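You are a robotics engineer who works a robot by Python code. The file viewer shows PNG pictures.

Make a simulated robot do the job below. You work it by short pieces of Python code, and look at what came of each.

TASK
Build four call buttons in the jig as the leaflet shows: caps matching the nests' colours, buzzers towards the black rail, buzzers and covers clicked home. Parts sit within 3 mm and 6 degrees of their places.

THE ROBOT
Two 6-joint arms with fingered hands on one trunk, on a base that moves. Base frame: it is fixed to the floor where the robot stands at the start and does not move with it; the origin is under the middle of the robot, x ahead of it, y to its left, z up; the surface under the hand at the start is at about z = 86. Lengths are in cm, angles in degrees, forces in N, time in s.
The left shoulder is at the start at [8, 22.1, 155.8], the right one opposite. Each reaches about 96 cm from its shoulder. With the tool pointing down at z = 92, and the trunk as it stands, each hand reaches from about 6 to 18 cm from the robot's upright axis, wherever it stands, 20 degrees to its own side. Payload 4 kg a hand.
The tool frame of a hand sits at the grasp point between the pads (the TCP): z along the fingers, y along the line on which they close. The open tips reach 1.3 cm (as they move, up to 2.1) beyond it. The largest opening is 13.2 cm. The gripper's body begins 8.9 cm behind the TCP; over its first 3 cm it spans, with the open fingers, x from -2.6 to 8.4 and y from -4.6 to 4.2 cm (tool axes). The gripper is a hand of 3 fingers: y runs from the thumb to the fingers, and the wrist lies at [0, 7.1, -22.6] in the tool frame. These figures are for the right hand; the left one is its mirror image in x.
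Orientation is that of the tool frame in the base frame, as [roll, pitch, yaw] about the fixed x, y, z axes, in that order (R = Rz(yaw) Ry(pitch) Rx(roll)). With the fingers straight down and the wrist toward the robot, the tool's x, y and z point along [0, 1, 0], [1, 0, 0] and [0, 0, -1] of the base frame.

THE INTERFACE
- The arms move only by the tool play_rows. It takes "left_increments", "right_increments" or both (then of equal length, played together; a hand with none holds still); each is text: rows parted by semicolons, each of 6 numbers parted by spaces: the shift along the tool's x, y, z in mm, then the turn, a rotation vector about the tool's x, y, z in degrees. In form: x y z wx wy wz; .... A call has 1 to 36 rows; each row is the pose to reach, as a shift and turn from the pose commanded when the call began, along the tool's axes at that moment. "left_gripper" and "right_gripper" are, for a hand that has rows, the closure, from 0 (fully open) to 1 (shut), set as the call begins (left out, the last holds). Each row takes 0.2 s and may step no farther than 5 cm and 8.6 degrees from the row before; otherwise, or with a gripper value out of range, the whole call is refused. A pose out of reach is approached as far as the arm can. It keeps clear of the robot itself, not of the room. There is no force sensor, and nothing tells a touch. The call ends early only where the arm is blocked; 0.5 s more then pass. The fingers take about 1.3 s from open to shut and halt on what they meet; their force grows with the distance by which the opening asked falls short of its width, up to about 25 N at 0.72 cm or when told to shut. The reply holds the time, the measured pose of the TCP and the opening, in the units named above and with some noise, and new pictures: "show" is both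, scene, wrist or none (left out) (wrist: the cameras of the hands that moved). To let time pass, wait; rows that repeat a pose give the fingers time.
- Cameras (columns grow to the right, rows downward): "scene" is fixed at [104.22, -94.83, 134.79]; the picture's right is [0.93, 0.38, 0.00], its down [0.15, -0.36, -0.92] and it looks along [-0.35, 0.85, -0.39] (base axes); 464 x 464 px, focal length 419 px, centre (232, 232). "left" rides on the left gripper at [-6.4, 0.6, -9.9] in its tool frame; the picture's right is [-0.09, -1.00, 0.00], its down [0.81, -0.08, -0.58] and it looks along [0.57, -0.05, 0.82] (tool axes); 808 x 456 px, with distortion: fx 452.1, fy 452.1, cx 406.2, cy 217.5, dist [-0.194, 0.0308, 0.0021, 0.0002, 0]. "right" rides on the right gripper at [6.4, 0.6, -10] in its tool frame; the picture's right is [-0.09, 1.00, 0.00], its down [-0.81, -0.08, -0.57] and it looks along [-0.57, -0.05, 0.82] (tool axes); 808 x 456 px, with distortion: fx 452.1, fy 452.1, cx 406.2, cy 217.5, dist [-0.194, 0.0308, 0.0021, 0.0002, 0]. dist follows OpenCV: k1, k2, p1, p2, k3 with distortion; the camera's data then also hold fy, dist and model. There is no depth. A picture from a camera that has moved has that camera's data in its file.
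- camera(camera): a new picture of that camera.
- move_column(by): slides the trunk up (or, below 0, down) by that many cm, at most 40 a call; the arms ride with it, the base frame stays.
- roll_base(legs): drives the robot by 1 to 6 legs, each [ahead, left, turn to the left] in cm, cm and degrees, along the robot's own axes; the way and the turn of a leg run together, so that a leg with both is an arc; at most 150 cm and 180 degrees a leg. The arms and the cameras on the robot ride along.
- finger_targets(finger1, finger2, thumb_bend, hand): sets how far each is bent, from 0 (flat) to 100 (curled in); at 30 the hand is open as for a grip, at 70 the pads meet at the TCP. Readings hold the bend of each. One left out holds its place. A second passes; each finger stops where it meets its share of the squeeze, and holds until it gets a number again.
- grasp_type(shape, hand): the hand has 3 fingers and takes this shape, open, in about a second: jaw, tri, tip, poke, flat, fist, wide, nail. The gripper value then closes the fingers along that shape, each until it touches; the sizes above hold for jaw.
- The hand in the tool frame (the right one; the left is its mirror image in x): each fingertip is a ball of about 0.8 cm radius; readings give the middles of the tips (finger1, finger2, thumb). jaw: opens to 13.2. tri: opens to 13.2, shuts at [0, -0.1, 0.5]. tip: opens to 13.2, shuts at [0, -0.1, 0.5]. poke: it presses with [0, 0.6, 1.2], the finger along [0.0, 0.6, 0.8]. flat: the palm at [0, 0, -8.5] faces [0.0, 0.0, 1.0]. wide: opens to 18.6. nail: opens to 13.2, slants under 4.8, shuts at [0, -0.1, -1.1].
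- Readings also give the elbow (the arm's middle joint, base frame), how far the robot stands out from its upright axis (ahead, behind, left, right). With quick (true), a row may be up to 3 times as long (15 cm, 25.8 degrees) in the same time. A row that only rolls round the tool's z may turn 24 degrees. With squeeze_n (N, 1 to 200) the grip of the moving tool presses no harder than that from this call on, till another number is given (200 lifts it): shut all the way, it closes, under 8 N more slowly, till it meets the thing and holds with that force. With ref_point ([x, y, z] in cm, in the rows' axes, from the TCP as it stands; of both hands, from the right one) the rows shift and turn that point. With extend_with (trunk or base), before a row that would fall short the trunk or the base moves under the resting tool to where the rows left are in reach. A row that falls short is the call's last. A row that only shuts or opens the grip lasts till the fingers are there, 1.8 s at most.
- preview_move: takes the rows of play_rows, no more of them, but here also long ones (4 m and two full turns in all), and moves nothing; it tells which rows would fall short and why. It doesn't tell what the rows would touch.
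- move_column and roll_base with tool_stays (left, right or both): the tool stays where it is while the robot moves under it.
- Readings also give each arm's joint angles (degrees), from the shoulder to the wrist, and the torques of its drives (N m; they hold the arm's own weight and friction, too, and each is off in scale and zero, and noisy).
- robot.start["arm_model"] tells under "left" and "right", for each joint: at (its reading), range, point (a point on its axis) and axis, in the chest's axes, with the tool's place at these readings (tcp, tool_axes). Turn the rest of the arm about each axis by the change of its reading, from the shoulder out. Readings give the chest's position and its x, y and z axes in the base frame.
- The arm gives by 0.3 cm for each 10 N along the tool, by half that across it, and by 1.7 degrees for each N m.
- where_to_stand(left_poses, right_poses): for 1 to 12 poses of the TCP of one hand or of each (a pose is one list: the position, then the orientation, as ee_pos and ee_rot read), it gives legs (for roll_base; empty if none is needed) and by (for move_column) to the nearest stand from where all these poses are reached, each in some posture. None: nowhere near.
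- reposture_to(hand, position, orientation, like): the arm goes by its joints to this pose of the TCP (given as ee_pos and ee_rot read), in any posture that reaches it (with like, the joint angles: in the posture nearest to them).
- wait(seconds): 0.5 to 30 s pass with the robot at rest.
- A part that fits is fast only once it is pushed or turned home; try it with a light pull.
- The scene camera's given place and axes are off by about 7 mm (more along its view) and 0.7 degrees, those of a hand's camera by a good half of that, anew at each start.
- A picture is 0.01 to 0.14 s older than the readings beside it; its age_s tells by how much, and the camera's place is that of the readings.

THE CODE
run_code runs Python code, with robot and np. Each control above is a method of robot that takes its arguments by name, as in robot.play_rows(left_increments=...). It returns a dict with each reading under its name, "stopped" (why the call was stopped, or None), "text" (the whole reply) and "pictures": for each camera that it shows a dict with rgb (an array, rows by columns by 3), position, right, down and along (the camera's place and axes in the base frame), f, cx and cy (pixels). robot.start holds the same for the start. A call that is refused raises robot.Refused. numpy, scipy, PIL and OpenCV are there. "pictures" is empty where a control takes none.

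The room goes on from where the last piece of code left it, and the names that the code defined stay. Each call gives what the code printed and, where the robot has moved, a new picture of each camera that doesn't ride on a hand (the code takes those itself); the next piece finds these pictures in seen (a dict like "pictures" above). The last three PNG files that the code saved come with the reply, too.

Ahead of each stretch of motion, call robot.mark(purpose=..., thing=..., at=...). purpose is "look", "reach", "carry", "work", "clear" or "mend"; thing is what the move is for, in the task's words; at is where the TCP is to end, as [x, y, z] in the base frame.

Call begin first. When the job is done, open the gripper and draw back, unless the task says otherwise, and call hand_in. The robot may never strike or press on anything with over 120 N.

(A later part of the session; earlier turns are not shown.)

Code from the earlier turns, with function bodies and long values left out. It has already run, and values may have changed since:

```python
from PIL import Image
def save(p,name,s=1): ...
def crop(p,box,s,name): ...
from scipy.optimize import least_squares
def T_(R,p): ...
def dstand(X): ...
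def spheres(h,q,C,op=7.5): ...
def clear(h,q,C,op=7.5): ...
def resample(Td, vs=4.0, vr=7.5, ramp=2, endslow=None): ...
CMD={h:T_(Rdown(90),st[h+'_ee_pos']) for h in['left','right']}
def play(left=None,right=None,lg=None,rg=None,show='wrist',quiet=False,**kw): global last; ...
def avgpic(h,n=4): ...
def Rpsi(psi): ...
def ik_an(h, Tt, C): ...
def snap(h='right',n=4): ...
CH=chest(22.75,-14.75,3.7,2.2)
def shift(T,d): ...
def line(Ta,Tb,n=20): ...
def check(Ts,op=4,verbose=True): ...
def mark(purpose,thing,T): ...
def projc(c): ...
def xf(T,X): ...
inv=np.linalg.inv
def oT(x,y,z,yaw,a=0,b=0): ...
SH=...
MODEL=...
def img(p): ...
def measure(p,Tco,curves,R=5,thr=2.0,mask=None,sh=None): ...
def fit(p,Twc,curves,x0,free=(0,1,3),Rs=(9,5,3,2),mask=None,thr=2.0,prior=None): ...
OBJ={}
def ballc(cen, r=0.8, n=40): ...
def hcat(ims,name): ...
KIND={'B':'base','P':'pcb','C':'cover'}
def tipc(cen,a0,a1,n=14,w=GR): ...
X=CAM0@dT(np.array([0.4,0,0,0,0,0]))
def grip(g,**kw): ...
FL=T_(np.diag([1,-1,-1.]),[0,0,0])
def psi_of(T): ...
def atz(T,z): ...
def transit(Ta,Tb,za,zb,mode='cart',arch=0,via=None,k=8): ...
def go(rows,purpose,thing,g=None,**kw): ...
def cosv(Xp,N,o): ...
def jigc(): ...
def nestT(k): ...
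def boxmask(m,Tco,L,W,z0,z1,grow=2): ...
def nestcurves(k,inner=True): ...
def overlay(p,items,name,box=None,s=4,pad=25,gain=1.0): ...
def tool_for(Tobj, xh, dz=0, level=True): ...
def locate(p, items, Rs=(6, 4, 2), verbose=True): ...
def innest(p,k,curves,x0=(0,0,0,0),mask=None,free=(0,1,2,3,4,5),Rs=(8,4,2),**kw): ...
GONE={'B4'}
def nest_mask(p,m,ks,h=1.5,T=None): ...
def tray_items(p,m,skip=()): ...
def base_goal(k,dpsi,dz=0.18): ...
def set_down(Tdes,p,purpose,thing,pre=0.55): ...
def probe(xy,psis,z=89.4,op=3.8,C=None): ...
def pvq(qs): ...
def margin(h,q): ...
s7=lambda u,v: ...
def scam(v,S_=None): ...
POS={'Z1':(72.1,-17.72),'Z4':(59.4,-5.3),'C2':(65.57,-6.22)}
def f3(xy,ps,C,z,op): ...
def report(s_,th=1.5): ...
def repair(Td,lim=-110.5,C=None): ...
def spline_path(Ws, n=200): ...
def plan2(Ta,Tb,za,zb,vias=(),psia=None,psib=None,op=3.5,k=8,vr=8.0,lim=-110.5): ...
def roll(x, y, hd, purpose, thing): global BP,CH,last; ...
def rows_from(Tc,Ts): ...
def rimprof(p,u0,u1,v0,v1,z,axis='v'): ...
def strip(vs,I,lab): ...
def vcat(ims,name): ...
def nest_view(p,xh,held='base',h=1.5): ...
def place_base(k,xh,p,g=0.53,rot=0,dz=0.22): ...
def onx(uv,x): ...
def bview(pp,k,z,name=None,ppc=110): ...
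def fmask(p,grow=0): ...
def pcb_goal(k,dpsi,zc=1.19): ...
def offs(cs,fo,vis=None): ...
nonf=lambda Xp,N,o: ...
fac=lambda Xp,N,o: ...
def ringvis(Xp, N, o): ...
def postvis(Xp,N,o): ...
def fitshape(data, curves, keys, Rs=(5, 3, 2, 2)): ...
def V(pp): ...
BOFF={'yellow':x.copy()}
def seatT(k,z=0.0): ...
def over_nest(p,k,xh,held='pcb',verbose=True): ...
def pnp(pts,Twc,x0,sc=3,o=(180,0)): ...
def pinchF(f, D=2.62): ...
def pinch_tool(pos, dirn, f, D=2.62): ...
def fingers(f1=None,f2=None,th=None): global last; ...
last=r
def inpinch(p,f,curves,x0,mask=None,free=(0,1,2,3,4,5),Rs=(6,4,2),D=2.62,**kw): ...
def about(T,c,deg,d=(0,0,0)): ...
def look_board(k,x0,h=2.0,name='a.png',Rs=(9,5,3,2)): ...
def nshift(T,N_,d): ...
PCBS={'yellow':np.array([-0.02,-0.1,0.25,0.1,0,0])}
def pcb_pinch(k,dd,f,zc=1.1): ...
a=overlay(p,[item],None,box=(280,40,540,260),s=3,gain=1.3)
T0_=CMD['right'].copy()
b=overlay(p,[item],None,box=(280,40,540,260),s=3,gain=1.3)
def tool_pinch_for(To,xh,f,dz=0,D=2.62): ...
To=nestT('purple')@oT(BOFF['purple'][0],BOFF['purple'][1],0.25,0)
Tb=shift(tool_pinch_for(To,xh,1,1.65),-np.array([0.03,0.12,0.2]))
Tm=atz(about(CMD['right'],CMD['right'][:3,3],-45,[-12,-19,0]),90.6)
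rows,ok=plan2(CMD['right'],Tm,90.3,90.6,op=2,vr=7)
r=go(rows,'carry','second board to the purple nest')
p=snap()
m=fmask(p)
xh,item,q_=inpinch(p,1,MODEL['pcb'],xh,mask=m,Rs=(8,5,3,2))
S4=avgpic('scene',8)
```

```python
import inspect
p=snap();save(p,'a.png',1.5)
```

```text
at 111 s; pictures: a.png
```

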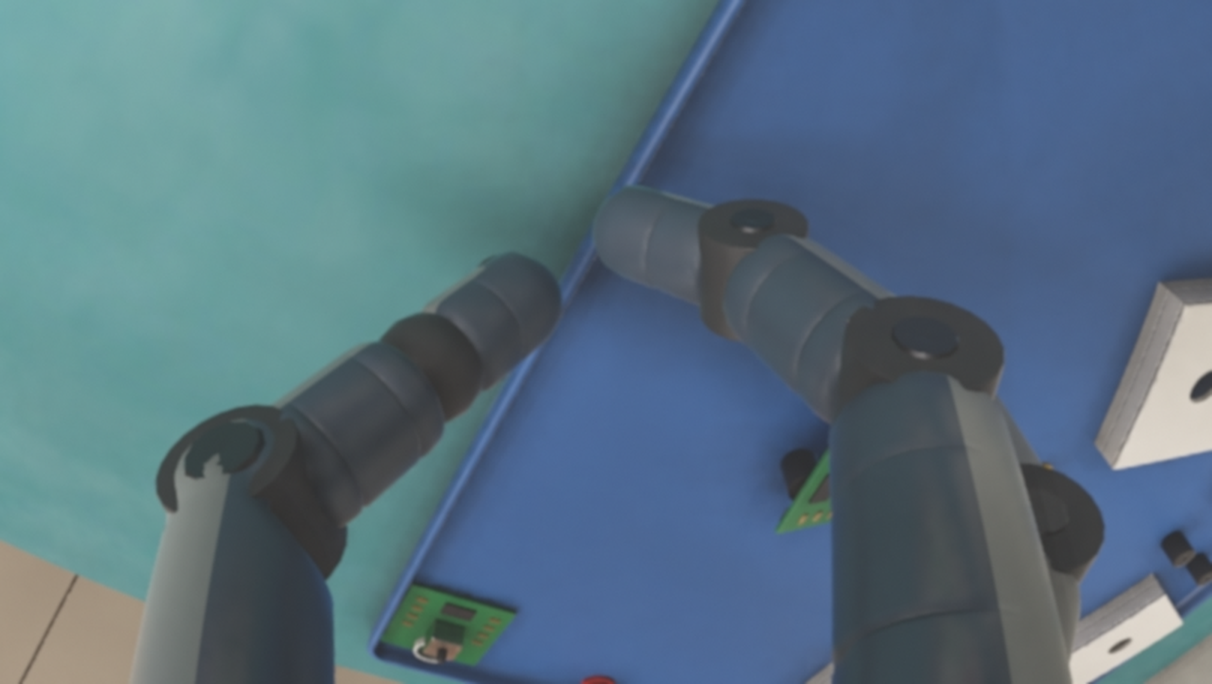

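```python
print(SH);print(OBJ);print(POS);print(GONE,BOFF,PCBS);print(X,FL);print({k:[c['name'] for c in v] for k,v in MODEL.items()});print(KIND)
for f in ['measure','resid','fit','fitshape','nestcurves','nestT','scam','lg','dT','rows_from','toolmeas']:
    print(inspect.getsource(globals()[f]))
print(last['text'])
s=avgpic('scene',8);save(s,'s.png',2)
```

```text
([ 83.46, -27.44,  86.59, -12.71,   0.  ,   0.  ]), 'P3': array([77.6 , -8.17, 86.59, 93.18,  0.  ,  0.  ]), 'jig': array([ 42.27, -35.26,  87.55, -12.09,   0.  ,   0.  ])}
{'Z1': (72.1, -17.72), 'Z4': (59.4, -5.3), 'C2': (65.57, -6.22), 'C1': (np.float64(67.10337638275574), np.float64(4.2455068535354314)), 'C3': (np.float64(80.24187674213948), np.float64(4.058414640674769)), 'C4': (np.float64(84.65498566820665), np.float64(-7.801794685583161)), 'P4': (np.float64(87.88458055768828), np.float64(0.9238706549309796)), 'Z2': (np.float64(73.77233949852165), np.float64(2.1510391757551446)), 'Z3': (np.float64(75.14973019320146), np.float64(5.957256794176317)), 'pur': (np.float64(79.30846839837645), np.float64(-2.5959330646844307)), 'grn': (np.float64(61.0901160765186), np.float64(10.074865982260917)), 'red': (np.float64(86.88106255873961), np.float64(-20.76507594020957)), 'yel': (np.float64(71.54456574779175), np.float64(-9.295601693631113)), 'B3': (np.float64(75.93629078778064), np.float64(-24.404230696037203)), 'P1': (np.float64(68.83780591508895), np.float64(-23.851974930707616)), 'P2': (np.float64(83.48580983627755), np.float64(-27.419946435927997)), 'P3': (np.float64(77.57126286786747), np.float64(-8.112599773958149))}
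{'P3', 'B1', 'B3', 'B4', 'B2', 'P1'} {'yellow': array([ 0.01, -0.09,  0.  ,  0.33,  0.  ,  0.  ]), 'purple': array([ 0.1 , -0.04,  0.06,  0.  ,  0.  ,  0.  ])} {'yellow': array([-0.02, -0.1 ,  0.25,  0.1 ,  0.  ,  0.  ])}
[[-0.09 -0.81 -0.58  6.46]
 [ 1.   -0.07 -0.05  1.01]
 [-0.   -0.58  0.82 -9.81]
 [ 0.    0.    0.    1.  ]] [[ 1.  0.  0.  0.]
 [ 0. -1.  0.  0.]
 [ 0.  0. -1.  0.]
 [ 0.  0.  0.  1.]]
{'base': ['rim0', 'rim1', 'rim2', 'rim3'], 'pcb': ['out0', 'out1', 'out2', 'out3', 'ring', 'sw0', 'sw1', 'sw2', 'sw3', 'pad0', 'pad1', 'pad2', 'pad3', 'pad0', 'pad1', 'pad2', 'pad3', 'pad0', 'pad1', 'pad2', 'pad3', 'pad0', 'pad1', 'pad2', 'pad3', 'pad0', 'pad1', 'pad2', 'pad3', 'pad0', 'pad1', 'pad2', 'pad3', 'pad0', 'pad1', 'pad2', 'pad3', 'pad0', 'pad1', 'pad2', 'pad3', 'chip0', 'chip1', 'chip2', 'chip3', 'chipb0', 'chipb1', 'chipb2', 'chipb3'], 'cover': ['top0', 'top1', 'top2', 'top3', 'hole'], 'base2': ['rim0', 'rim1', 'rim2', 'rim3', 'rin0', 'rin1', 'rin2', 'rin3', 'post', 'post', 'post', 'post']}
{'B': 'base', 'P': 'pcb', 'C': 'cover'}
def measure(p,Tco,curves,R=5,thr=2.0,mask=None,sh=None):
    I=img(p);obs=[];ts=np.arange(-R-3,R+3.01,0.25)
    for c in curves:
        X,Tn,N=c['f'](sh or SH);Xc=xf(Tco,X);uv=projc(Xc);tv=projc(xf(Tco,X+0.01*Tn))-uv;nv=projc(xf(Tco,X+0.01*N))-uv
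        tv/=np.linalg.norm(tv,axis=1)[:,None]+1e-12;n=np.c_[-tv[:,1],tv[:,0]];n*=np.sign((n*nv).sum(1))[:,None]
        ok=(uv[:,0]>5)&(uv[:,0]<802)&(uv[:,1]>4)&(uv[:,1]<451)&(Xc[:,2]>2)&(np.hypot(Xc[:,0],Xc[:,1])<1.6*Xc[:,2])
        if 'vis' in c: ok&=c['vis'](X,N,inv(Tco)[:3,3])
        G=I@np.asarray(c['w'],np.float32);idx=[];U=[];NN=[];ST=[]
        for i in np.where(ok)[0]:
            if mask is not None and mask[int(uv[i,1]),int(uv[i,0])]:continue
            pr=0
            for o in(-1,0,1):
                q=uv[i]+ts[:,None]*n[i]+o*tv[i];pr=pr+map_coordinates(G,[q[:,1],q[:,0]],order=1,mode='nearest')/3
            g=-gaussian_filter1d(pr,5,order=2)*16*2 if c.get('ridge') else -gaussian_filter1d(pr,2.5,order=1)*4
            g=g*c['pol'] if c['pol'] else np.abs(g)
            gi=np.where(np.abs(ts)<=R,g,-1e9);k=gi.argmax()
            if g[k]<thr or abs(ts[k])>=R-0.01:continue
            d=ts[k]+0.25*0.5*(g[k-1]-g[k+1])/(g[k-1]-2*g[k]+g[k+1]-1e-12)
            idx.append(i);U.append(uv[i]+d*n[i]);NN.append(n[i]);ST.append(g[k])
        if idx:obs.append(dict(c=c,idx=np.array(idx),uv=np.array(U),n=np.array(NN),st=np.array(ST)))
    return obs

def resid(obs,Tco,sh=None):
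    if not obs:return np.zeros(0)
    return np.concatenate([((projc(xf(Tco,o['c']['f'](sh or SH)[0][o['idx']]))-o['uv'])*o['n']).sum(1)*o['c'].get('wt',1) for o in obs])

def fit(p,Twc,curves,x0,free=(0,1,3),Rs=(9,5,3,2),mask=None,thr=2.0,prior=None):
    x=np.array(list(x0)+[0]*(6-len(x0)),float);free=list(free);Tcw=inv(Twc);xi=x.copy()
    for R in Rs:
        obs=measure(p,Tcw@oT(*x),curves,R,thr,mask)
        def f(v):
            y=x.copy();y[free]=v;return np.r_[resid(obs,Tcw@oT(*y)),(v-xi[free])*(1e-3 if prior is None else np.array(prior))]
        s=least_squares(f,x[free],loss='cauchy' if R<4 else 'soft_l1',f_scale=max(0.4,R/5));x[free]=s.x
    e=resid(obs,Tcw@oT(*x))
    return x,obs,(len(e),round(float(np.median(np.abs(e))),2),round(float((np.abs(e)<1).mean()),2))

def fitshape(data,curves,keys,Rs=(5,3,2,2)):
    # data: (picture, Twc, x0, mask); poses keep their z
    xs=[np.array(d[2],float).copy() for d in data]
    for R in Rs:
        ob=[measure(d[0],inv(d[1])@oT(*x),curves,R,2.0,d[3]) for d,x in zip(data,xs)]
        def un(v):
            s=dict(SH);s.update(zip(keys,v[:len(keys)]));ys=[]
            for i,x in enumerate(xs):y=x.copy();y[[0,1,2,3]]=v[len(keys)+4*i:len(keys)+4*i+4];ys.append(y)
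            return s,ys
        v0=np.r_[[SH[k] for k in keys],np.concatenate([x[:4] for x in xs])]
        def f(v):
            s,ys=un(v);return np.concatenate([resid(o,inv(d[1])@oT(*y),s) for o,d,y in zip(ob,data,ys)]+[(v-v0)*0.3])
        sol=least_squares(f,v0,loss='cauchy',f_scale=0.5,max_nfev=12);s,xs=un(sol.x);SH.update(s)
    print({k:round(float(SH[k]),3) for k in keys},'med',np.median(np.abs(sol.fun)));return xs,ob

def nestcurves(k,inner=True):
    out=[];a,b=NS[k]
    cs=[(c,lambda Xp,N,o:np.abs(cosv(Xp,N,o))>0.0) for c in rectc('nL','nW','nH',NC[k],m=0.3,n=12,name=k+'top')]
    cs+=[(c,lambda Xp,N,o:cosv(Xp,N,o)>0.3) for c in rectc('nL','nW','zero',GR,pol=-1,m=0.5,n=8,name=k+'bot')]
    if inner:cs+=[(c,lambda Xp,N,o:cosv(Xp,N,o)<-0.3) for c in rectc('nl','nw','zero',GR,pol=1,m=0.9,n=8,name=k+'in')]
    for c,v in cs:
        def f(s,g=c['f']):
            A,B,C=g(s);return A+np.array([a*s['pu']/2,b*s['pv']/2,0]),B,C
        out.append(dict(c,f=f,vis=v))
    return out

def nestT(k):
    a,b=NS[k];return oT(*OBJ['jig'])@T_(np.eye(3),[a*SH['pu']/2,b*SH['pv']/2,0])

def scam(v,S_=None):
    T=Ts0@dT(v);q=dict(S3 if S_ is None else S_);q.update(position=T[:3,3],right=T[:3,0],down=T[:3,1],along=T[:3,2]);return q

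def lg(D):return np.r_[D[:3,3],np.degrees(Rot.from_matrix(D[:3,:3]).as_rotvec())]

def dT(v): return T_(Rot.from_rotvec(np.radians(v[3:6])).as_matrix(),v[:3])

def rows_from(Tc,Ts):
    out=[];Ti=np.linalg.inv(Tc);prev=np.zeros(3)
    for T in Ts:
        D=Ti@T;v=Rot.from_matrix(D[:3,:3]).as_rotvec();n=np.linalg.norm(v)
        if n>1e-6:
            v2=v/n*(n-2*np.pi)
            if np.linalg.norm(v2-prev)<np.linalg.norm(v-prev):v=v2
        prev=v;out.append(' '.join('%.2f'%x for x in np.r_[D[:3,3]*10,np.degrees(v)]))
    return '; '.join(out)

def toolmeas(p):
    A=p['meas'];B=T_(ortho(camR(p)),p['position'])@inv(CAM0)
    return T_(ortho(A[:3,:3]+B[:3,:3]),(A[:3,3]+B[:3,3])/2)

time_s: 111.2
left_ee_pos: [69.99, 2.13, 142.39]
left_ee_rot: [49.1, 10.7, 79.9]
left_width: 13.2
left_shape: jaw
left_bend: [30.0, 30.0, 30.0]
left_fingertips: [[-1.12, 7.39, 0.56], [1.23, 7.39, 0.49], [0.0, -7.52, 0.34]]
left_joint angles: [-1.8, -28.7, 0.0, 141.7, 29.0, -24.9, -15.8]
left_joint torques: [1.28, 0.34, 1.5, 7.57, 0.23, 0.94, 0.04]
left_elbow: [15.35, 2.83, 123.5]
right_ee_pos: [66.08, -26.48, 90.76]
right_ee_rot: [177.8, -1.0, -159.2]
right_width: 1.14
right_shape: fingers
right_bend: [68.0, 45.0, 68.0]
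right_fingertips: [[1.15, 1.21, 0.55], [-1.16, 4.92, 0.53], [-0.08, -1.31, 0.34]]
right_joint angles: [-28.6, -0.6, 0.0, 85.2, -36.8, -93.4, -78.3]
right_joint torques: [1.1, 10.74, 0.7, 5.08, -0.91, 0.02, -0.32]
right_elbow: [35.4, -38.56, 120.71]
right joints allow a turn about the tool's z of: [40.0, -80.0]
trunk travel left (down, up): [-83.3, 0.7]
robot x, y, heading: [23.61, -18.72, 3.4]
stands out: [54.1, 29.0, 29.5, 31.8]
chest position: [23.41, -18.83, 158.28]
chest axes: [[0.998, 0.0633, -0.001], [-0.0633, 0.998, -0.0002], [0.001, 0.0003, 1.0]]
at 111 s; pictures: s.png
```

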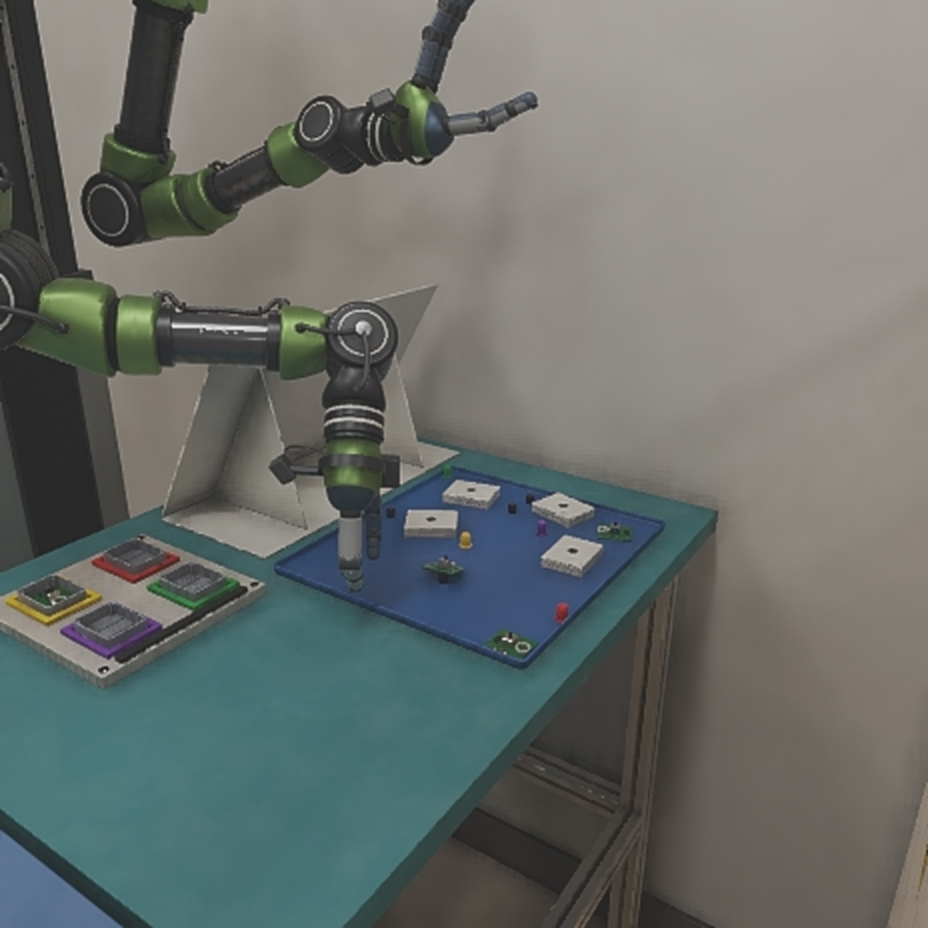

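```python
mark('mend','board',[72.3,-15.7,90])
r=robot.grasp_type(shape='nail',hand='right');last=r
print(r['right_fingertips'],r['right_bend'],r['right_width'],r['time_s'])
p=snap();save(p,'a.png',1.5)
```

```text
[[1.19, 7.19, 0.59], [-1.27, 7.2, 0.58], [0.05, -7.29, 0.47]] [31.0, 32.0, 31.0] 12.97 112.1
at 112 s; pictures: scene, a.png
```

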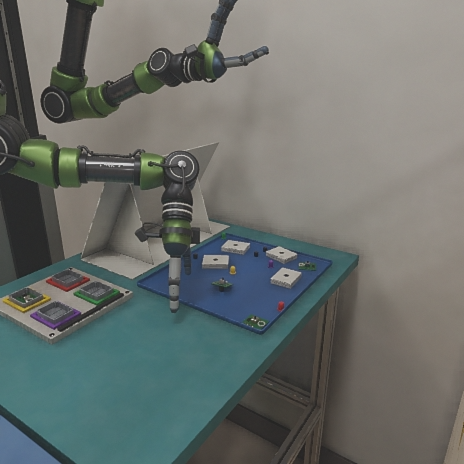

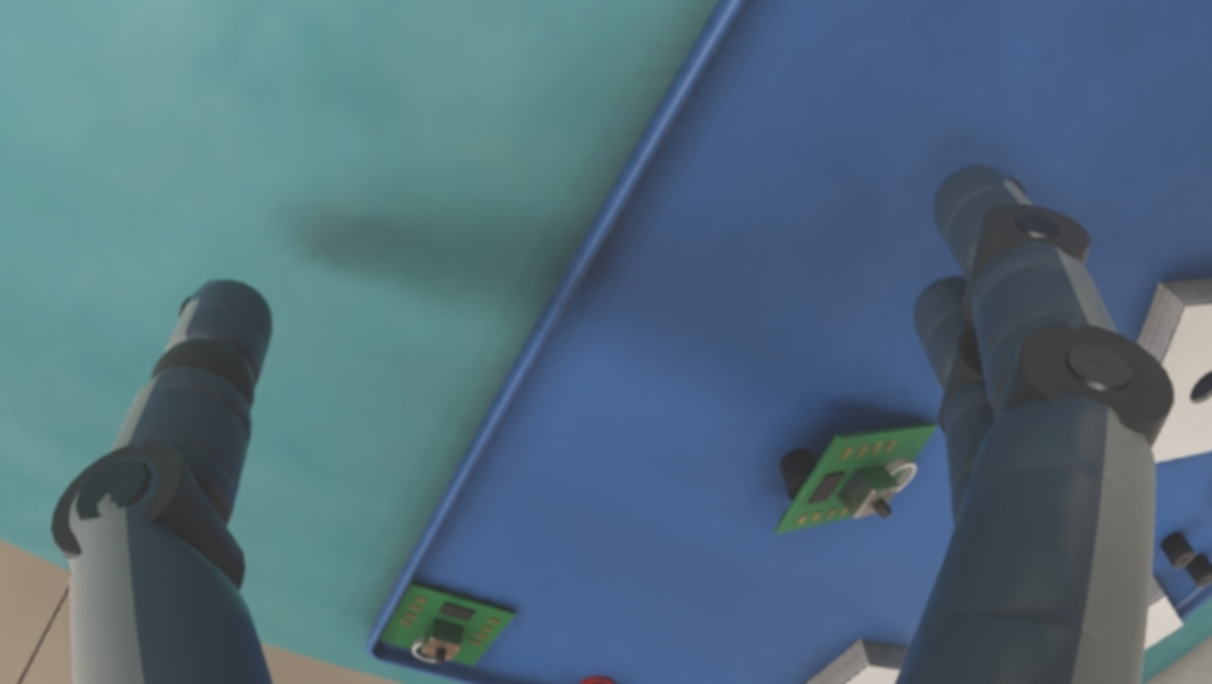

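```python
pA=p;m=fmask(p)
its=locate(p,[(oT(*OBJ['P2']),MODEL['pcb'],m)])
print({k:round(float(v),3) for k,v in SH.items()})
best=None
for yaw in(70,80,90):
  for b in(14,18):
    for dx,dy in((0,0),(.4,0),(0,.4),(0,-.4)):
      x,obs,q_=fit(p,V(p),MODEL['pcb'],[72.3+dx,-15.7+dy,87.2,yaw,0,b],free=range(6),mask=m,Rs=(9,5,3,2))
      sc=q_[0]*q_[2]
      if best is None or sc>best[0]:best=(sc,x,obs,q_)
print(best[1],best[3]);xP3=best[1]
overlay(p,[(inv(V(p))@oT(*xP3),MODEL['pcb'],best[2])],'a.png',box=(500,260,650,380),s=8,gain=1.3)
im=Image.fromarray(img(p).astype(np.uint8));a=im.crop((100,170,200,270)).resize((700,700),Image.BICUBIC);b=im.crop((610,95,710,195)).resize((700,700),Image.BICUBIC)
hcat([a,b]).save('b.png') if hcat([a,b]) is not None else None
```

```text
located [ 65.85 -26.53  90.75] psi 110.93 tilt [-1.79  1.62] vs meas [ 0.2   0.02  0.06 -0.01 -0.01  0.01] vs cmd [-0.16 -0.07  0.15] 136 med 0.26
{'bL': 6.026, 'bW': 4.624, 'bH': 1.348, 'pL': 4.377, 'pW': 4.013, 'pT': 0.16, 'rx': 1.491, 'rr': 0.686, 'rh': 0.412, 'sx': 0.014, 'sw': 1.209, 'sh': 1.006, 'th': 1.6, 'tr': 0.2, 'nL': 7.724, 'nW': 6.317, 'nl': 6.103, 'nw': 4.693, 'nH': 0.547, 'cL': 6.4, 'cW': 5.2, 'cH': 1.7, 'cr': 0.62, 'zr': 0.6, 'zH': 1.2, 'kr': 0.55, 'kf': 0.72, 'kH': 1.8, 'kt': 0.3, 'tipr': 0.8, 'bB': -0.15, 'pu': 9.996, 'pv': 10.187, 'zero': 0.0, 'px0': -1.504, 'pdx': 0.607, 'py': 1.419, 'pl': 0.227, 'pw': 0.417, 'chx': -1.453, 'chl': 0.716, 'chw': 1.214, 'chh': 0.203, 'bl': 5.634, 'bw': 4.231, 'qx': 2.583, 'qy': 1.877, 'qr': 0.263, 'qh': 1.109, 'qi': 0.11}
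[ 71.79 -16.49  87.2   91.05   1.21  18.87] (118, 0.49, 0.86)
Traceback (most recent call last):
  File "code83", line 14, in <module>
    hcat([a,b]).save('b.png') if hcat([a,b]) is not None else None
                                 ~~~~^^^^^^^
TypeError: hcat() missing 1 required positional argument: 'name'
at 112 s; pictures: a.png
```

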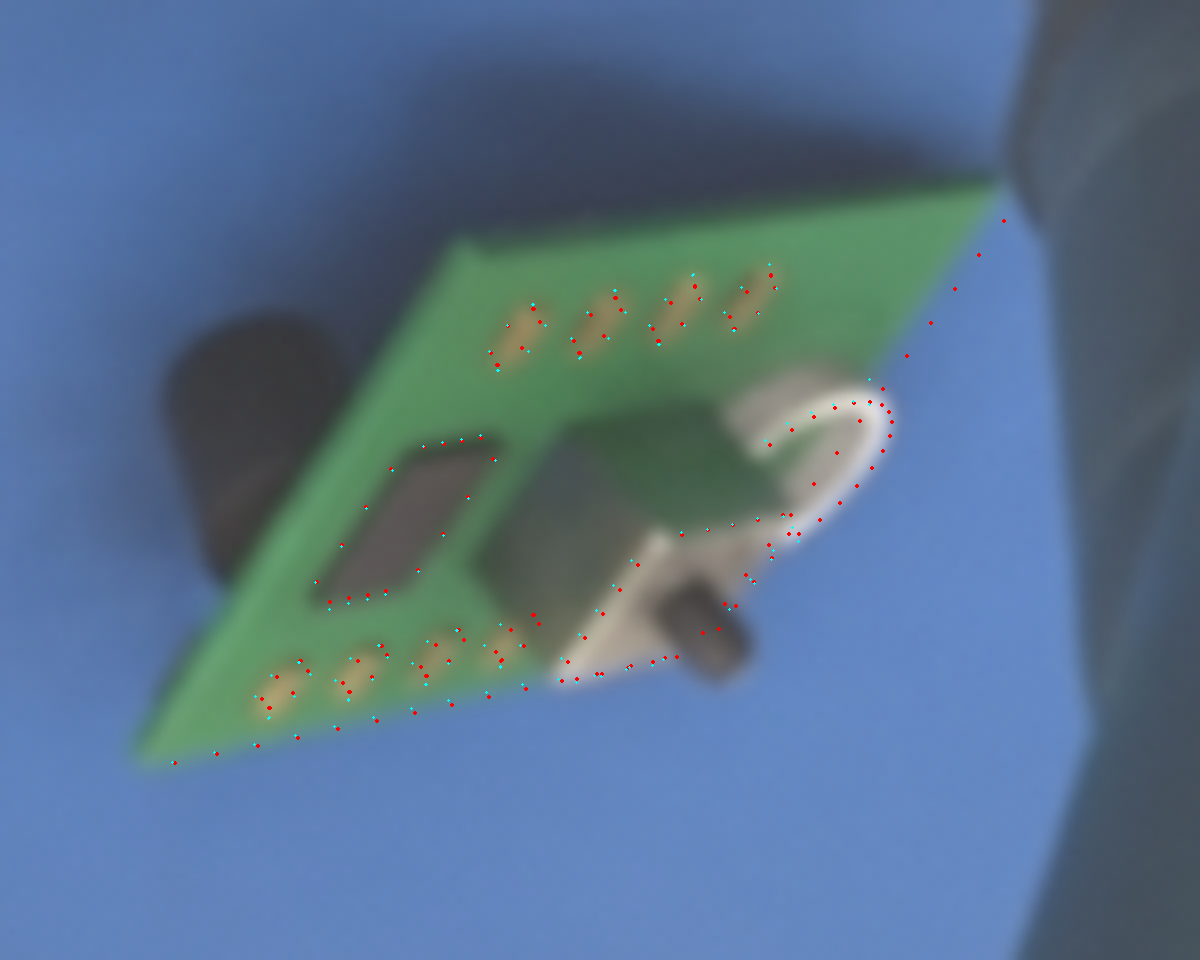

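```python
OBJ['P3']=xP3.copy();GONE.discard('P3')
probe((71.8,-16.4),[91,150,165,181,-160,1,-89],z=88,op=2.5)
Tb=T_(Rpsi(181),[71.8,-16.3,92.0])
rows=resample(line(CMD['right'],Tb,40),vs=2.5,vr=8,ramp=1);print(check(rows,3))
```

```text
psi 91  q [-35.  25.  45. -31. -96. -49.] m 14 cl 6.2  q [ -35.   22.   55.  -31. -102.  -52.] m 13 cl 5.9
 psi 150  q [-36.  11.  66. -41. -67. -97.] m 21 cl 3.1  q [ -36.    9.   73.  -39.  -71. -101.] m 24 cl 3.5
 psi 165  q [ -35.    8.   70.  -38.  -58. -111.] m 23 cl 3.4  q [ -35.    6.   77.  -36.  -62. -115.] m 25 cl 3.9
 psi 181  q [ -33.    6.   73.  -30.  -48. -130.] m 24 cl 4.3  q [ -33.    4.   79.  -28.  -53. -134.] m 26 cl 4.7
 psi -160  q [ -30.    4.   74.  -13.  -40. -159.] m 13 cl 5.6  q [ -30.    3.   81.  -12.  -45. -161.] m 11 cl 5.9
 psi 1  q [ -24.   31.   34.   17. -102.   25.] m 11 cl 11.9  q [ -24.   27.   47.   18. -110.   27.] m 5 cl 10.4
 psi -89  q [-20.  10.  66.  41. -66.  99.] m 21 cl 8.8  q [-20.   9.  74.  39. -70. 103.] m 24 cl 9.0
rows 10 joint margin 23.8 stand clear 4.8 max dq [1. 1. 0. 1. 3. 5. 8.] tilt 2 
 low z [89.4 89.5 89.7 89.9 90.  90.2 90.3 90.5 90.6 90.7] 
 q end [ -33.    4.    0.   81.  -27.  -54. -134.]
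True
at 112 s; pictures: none, as the robot has not moved
```

```python
r=go(rows,'mend','board',g=0.78,squeeze_n=12)
print(r['right_fingertips'],r['right_bend'],r['right_width'])
p=snap();save(p,'a.png',1.5);pB=p
crop(p,(280,120,540,300),5,'b.png')
s=avgpic('scene',8);crop(s,(190,215,270,305),10,'s.png')
```

```text
t 115.2 stopped None base [23.61, -18.72, 3.4] chest [23.44, -18.8, 158.28]
right [71.81, -16.34, 91.87] [179.8, -0.3, -89.2] w 2.92 q [-33.3, 3.8, 0.0, 81.8, -27.7, -55.0, -134.0] err [ 0.01 -0.04 -0.13] [-0.2  0.3  0.2]
[[1.2, 2.39, -1.16], [-1.15, 2.16, -0.96], [-0.1, -2.39, -1.25]] [66.0, 66.0, 48.0] 2.92
at 115 s; pictures: scene, a.png, b.png, s.png
```

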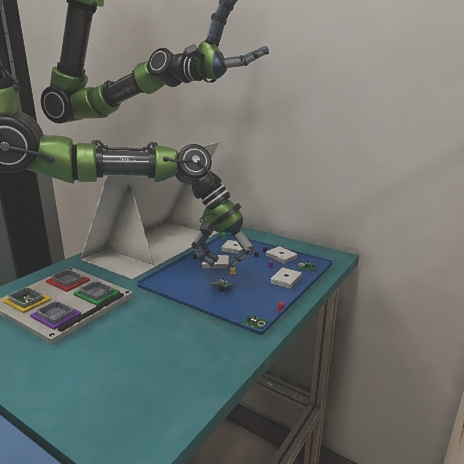

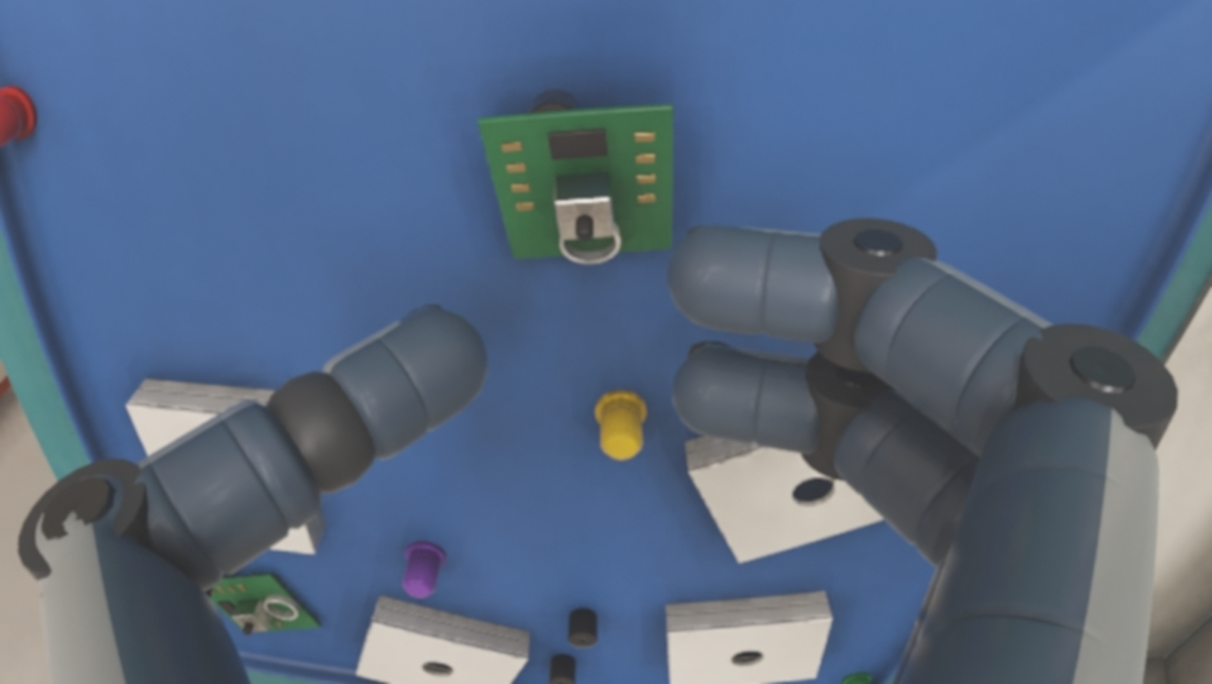

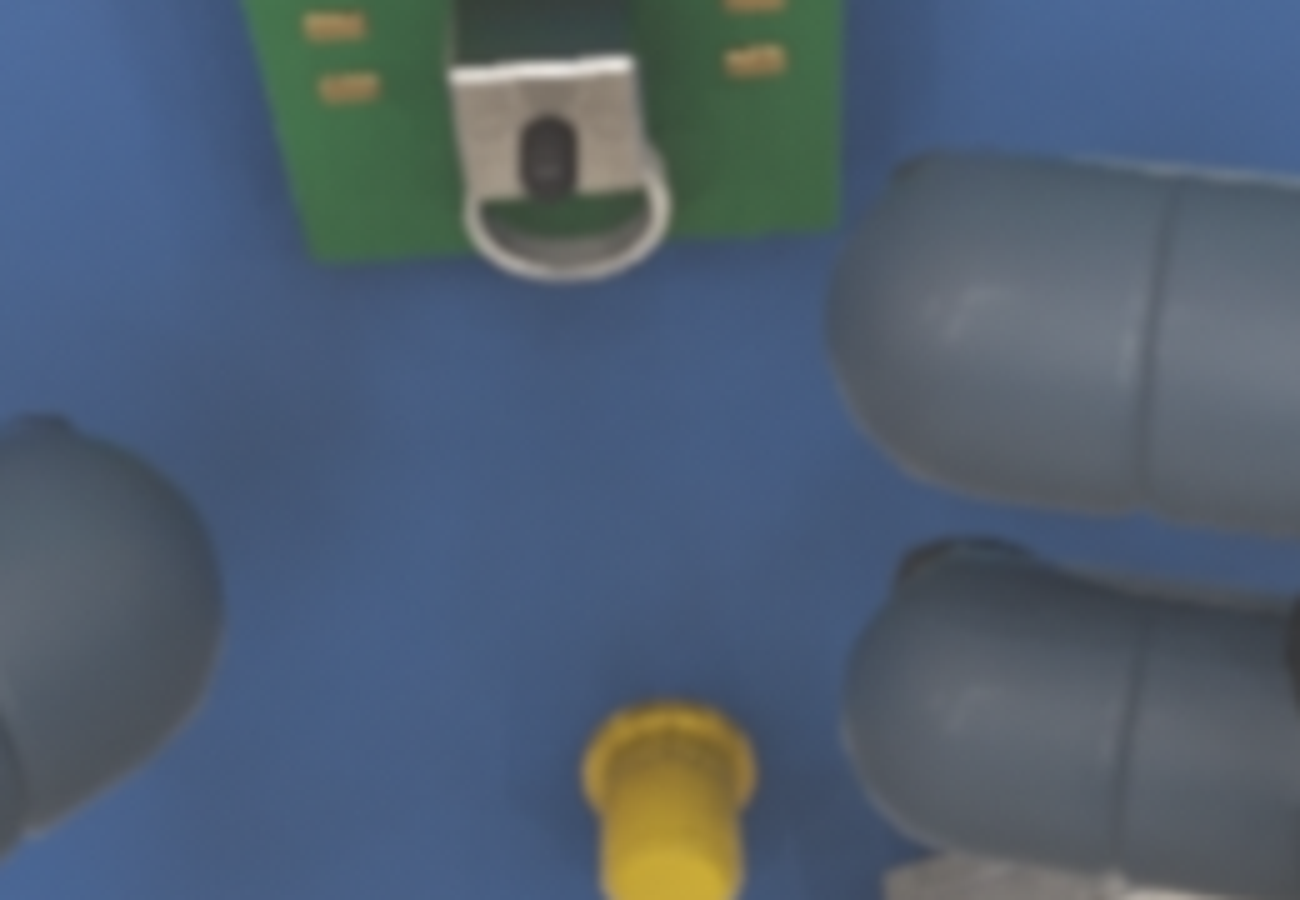

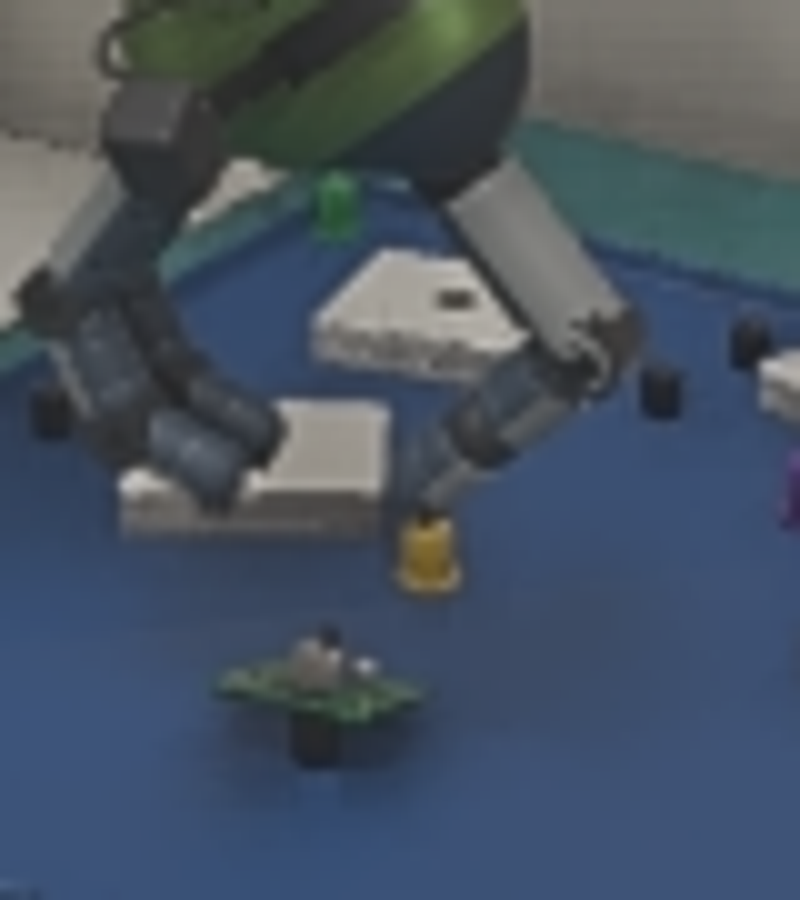

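```python
p=snap(n=12);pB=p;m=fmask(p)
x,obs,q_=fit(p,V(p),MODEL['pcb'],xP3,free=range(6),mask=None,Rs=(12,8,5,3,2));print(x,q_);xP3b=x
print(robot.camera(camera='right').get('right_fingertips'))
def cz(p,box,s,gain=1.6):
    im=Image.fromarray(np.clip(img(p)*gain,0,255).astype(np.uint8)).crop(box);return im.resize((im.width*s,im.height*s),Image.BICUBIC)
hcat([cz(pB,(250,190,335,275),7),cz(pB,(435,140,520,225),7),cz(pB,(435,215,520,300),7)],'a.png')
hcat([cz(pA,(105,175,190,260),7),cz(pA,(615,100,700,185),7),cz(pA,(595,175,680,260),7)],'b.png')
overlay(p,[(inv(V(p))@oT(*x),MODEL['pcb'],obs)],'c.png',box=(290,40,480,190),s=6,gain=1.3)
```

```text
[ 71.9  -16.62  87.3   89.56  -0.13  20.53] (152, 0.16, 0.97)
None
at 115 s; pictures: a.png, b.png, c.png
```

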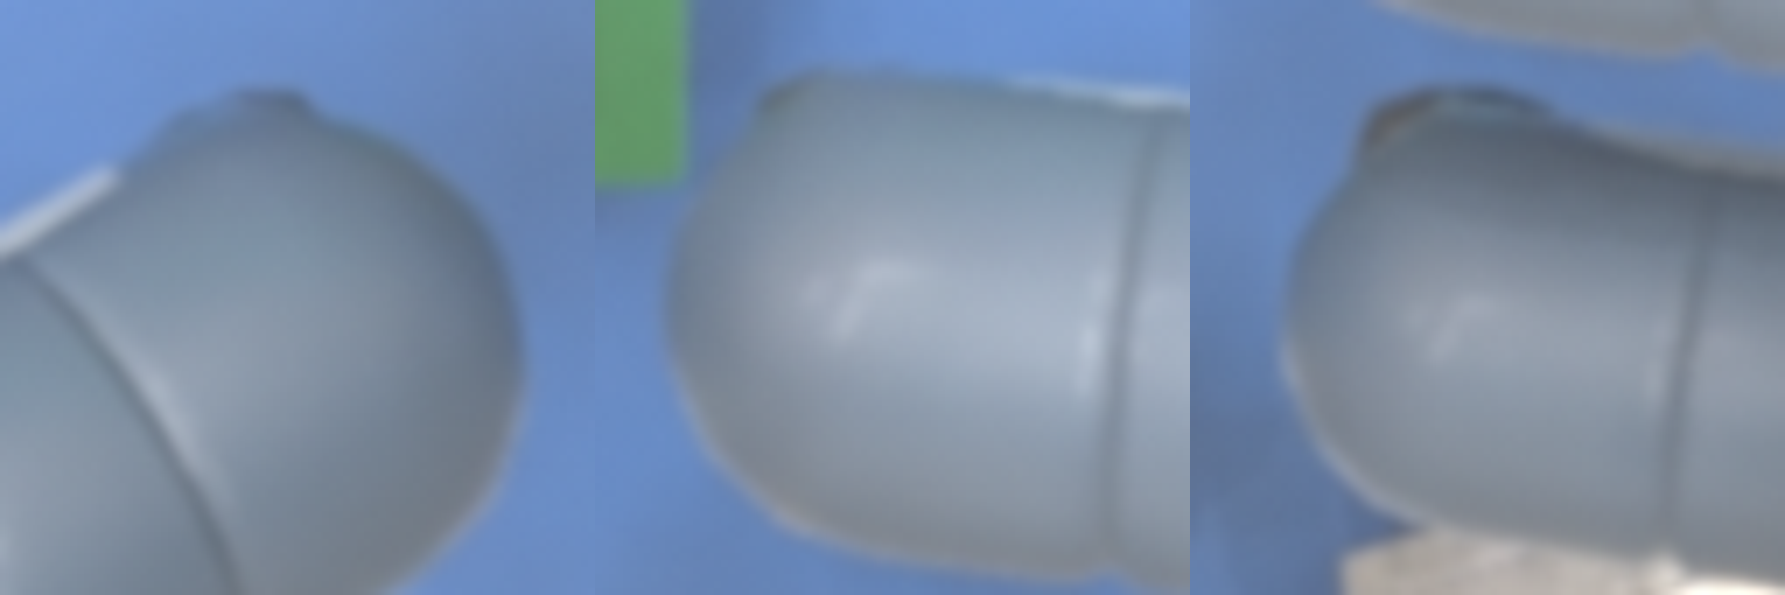

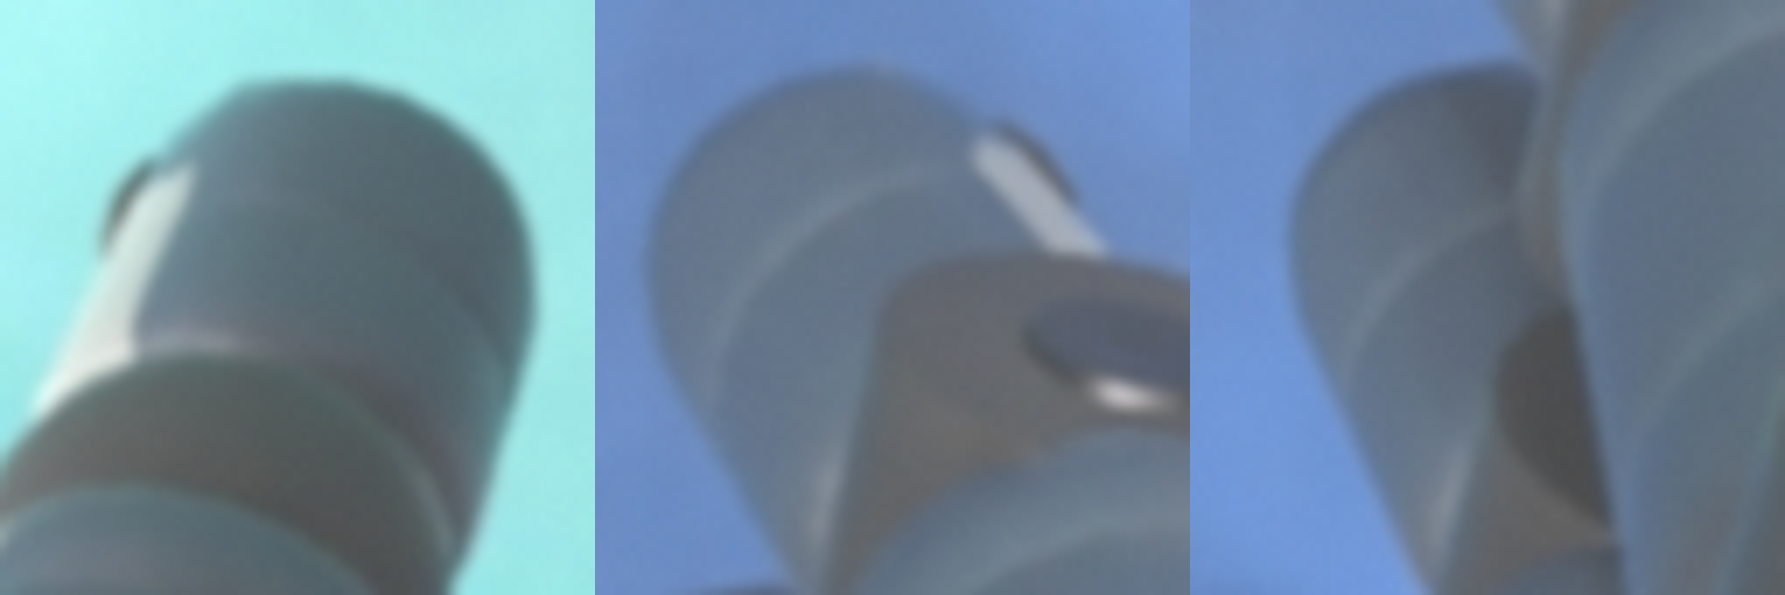

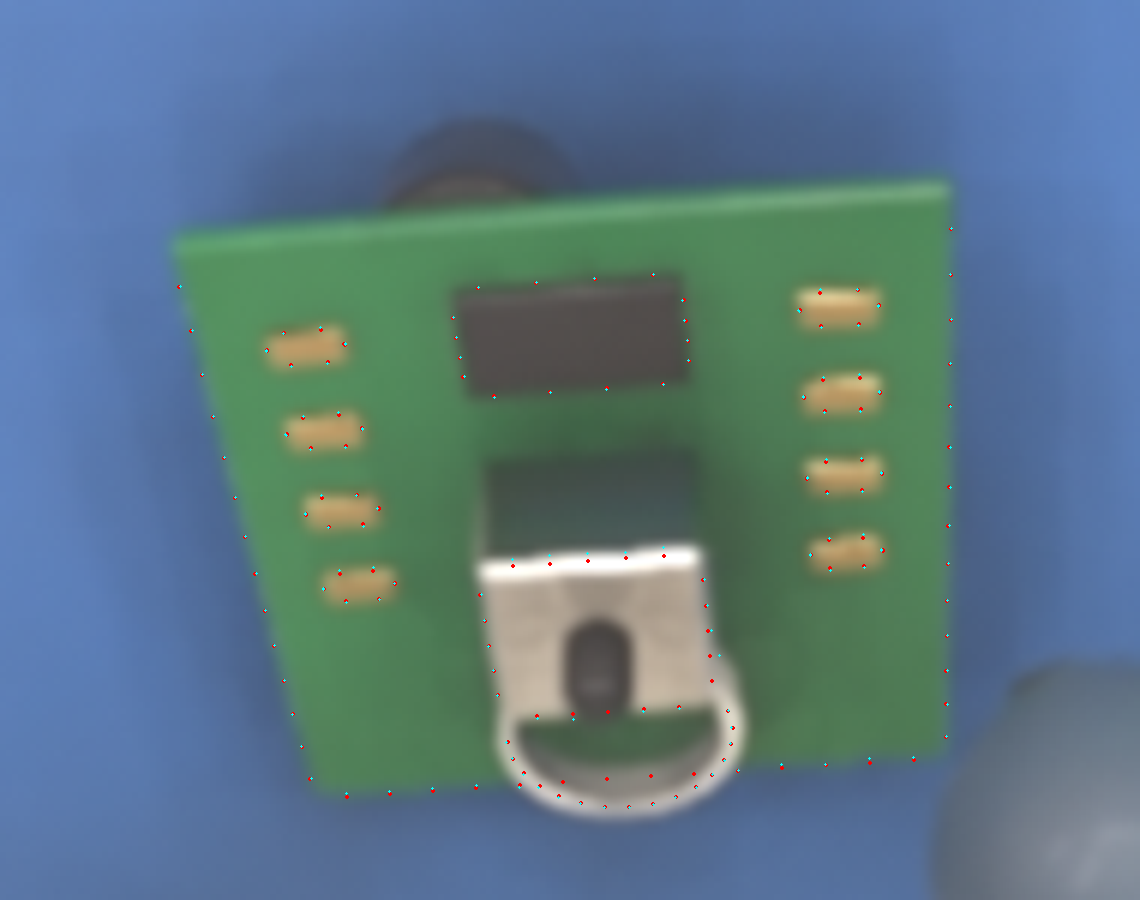

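```python
def balls(p,arc=(-75,55),verbose=True,idx=(0,1,2),R=(5,3,2)):
    # ball centres (tool frame) from their silhouettes, x taken as known
    out=[]
    for i in idx:
        c=np.array(p['r']['right_fingertips'][i],float);c[0]=[1.2,-1.2,0][i]
        for Rr in R:
            cs=tipc(c,-arc[1]-35,-arc[0]-45,n=24)
            ob=measure(p,inv(X),cs,Rr,1.5)
            if not ob:break
            o=ob[0]
            def f(v):
                cc=np.array([c[0],*v]);A=tipc(cc,-arc[1]-35,-arc[0]-45,n=24)[0]['f'](SH)[0][o['idx']]
                return ((projc(xf(inv(X),A))-o['uv'])*o['n']).sum(1)
            s=least_squares(f,c[1:],loss='cauchy',f_scale=.6);c[1:]=s.x
        out.append(c)
        if verbose:print(i,c,'read',p['r']['right_fingertips'][i],len(o['idx']),np.median(np.abs(s.fun)).round(2))
    return np.array(out)
bb=balls(pB)
overlay(pB,[(inv(X),sum([ballc(c) for c in bb],[]),None)],'a.png',box=(230,120,560,320),s=4,gain=1.3)
OBJ['P3']=xP3b.copy()
Tp=oT(*xP3b)
# tool frame on the board: y across the board, z into the board
def edge_tool(Tp,side,zc,sx=0.0,tipz=-1.1):
    # side=+1: tool y along +y of the board ; ball centres zc above the board's bottom
    R=np.array([[-side,0,0],[0,side,0],[0,0,-1.]]).T
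    return Tp@T_(R,[sx,0,zc+tipz])
for side in(1,-1):
    T=edge_tool(Tp,side,0.71,-0.4);q=ik_an('right',T,CH);print(side,psi_of(T),T[:3,3],q,margin('right',q),clear('right',q,CH,3))
```

```text
0 [ 1.2   2.44 -1.37] read [1.2, 2.39, -1.16] 13 0.14
1 [-1.2   2.18 -1.09] read [-1.15, 2.16, -0.96] 23 0.44
2 [ 0.   -2.37 -1.27] read [-0.1, -2.39, -1.25] 19 0.21
1 179.58510349744157 [ 71.89 -17.14  87.07] [ -40.48   16.05    0.     54.19  -47.64  -60.19 -122.06] 17.396950171785857 1.4925138227572736
Traceback (most recent call last):
  File "code87", line 28, in <module>
    T=edge_tool(Tp,side,0.71,-0.4);q=ik_an('right',T,CH);print(side,psi_of(T),T[:3,3],q,margin('right',q),clear('right',q,CH,3))
                                                                                        ~~~~~~^^^^^^^^^^^
  File "code41", line 3, in margin
    r=MD[h]['rng'];mg=np.minimum(q-r[:,0],r[:,1]-q);mg[2]=99;mg[3]=min((q[3]-2)/3,147-q[3])
                                 ~^~~~~~~
TypeError: unsupported operand type(s) for -: 'NoneType' and 'float'
at 115 s; pictures: a.png
```

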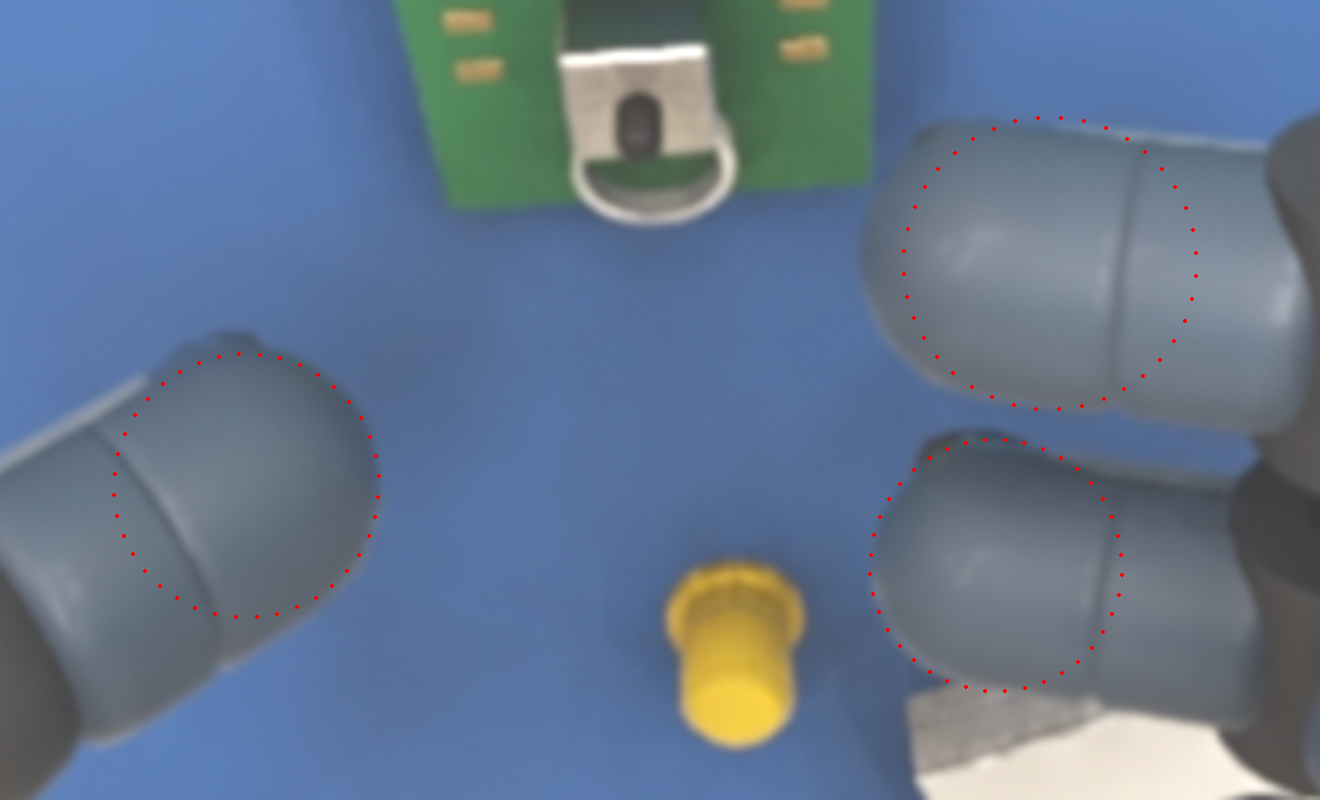

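```python
bb=balls(pB,R=(14,8,4,2))
Tg=edge_tool(Tp,1,0.71,-0.4,tipz=-1.17)
q=ik_an('right',Tg,CH);s=spheres('right',q,CH,3);d=dstand(s[:,:3])-s[:,3];i=np.argsort(d)[:4];print(i,s[i],d[i])
Tpre=Tg@T_(np.eye(3),[0,0,-1.3])
rows=resample(line(CMD['right'],Tpre,40),vs=1.2,vr=6,ramp=1);print(check(rows,3));print(Tpre[:3,3])
```

```text
0 [ 1.2   2.22 -1.16] read [1.2, 2.39, -1.16] 19 0.21
1 [-1.2   2.18 -1.1 ] read [-1.15, 2.16, -0.96] 22 0.37
2 [ 0.   -2.37 -1.27] read [-0.1, -2.39, -1.25] 19 0.21
[ 9 10 11  8] [[ 49.11 -24.51 115.94   4.7 ]
 [ 51.34 -22.35 114.82   4.3 ]
 [ 53.57 -20.2  113.71   3.4 ]
 [ 45.86 -27.64 119.57   5.2 ]] [1.49 1.96 4.21 4.81]
rows 5 joint margin 18.3 stand clear 1.5 max dq [2. 3. 0. 7. 5. 2. 3.] tilt 21 
 low z [90.2 89.1 88.1 87.  86.5] 
 q end [ -41.   16.    0.   57.  -47.  -62. -124.]
True
[ 71.89 -16.7   88.23]
at 115 s; pictures: none, as the robot has not moved
```

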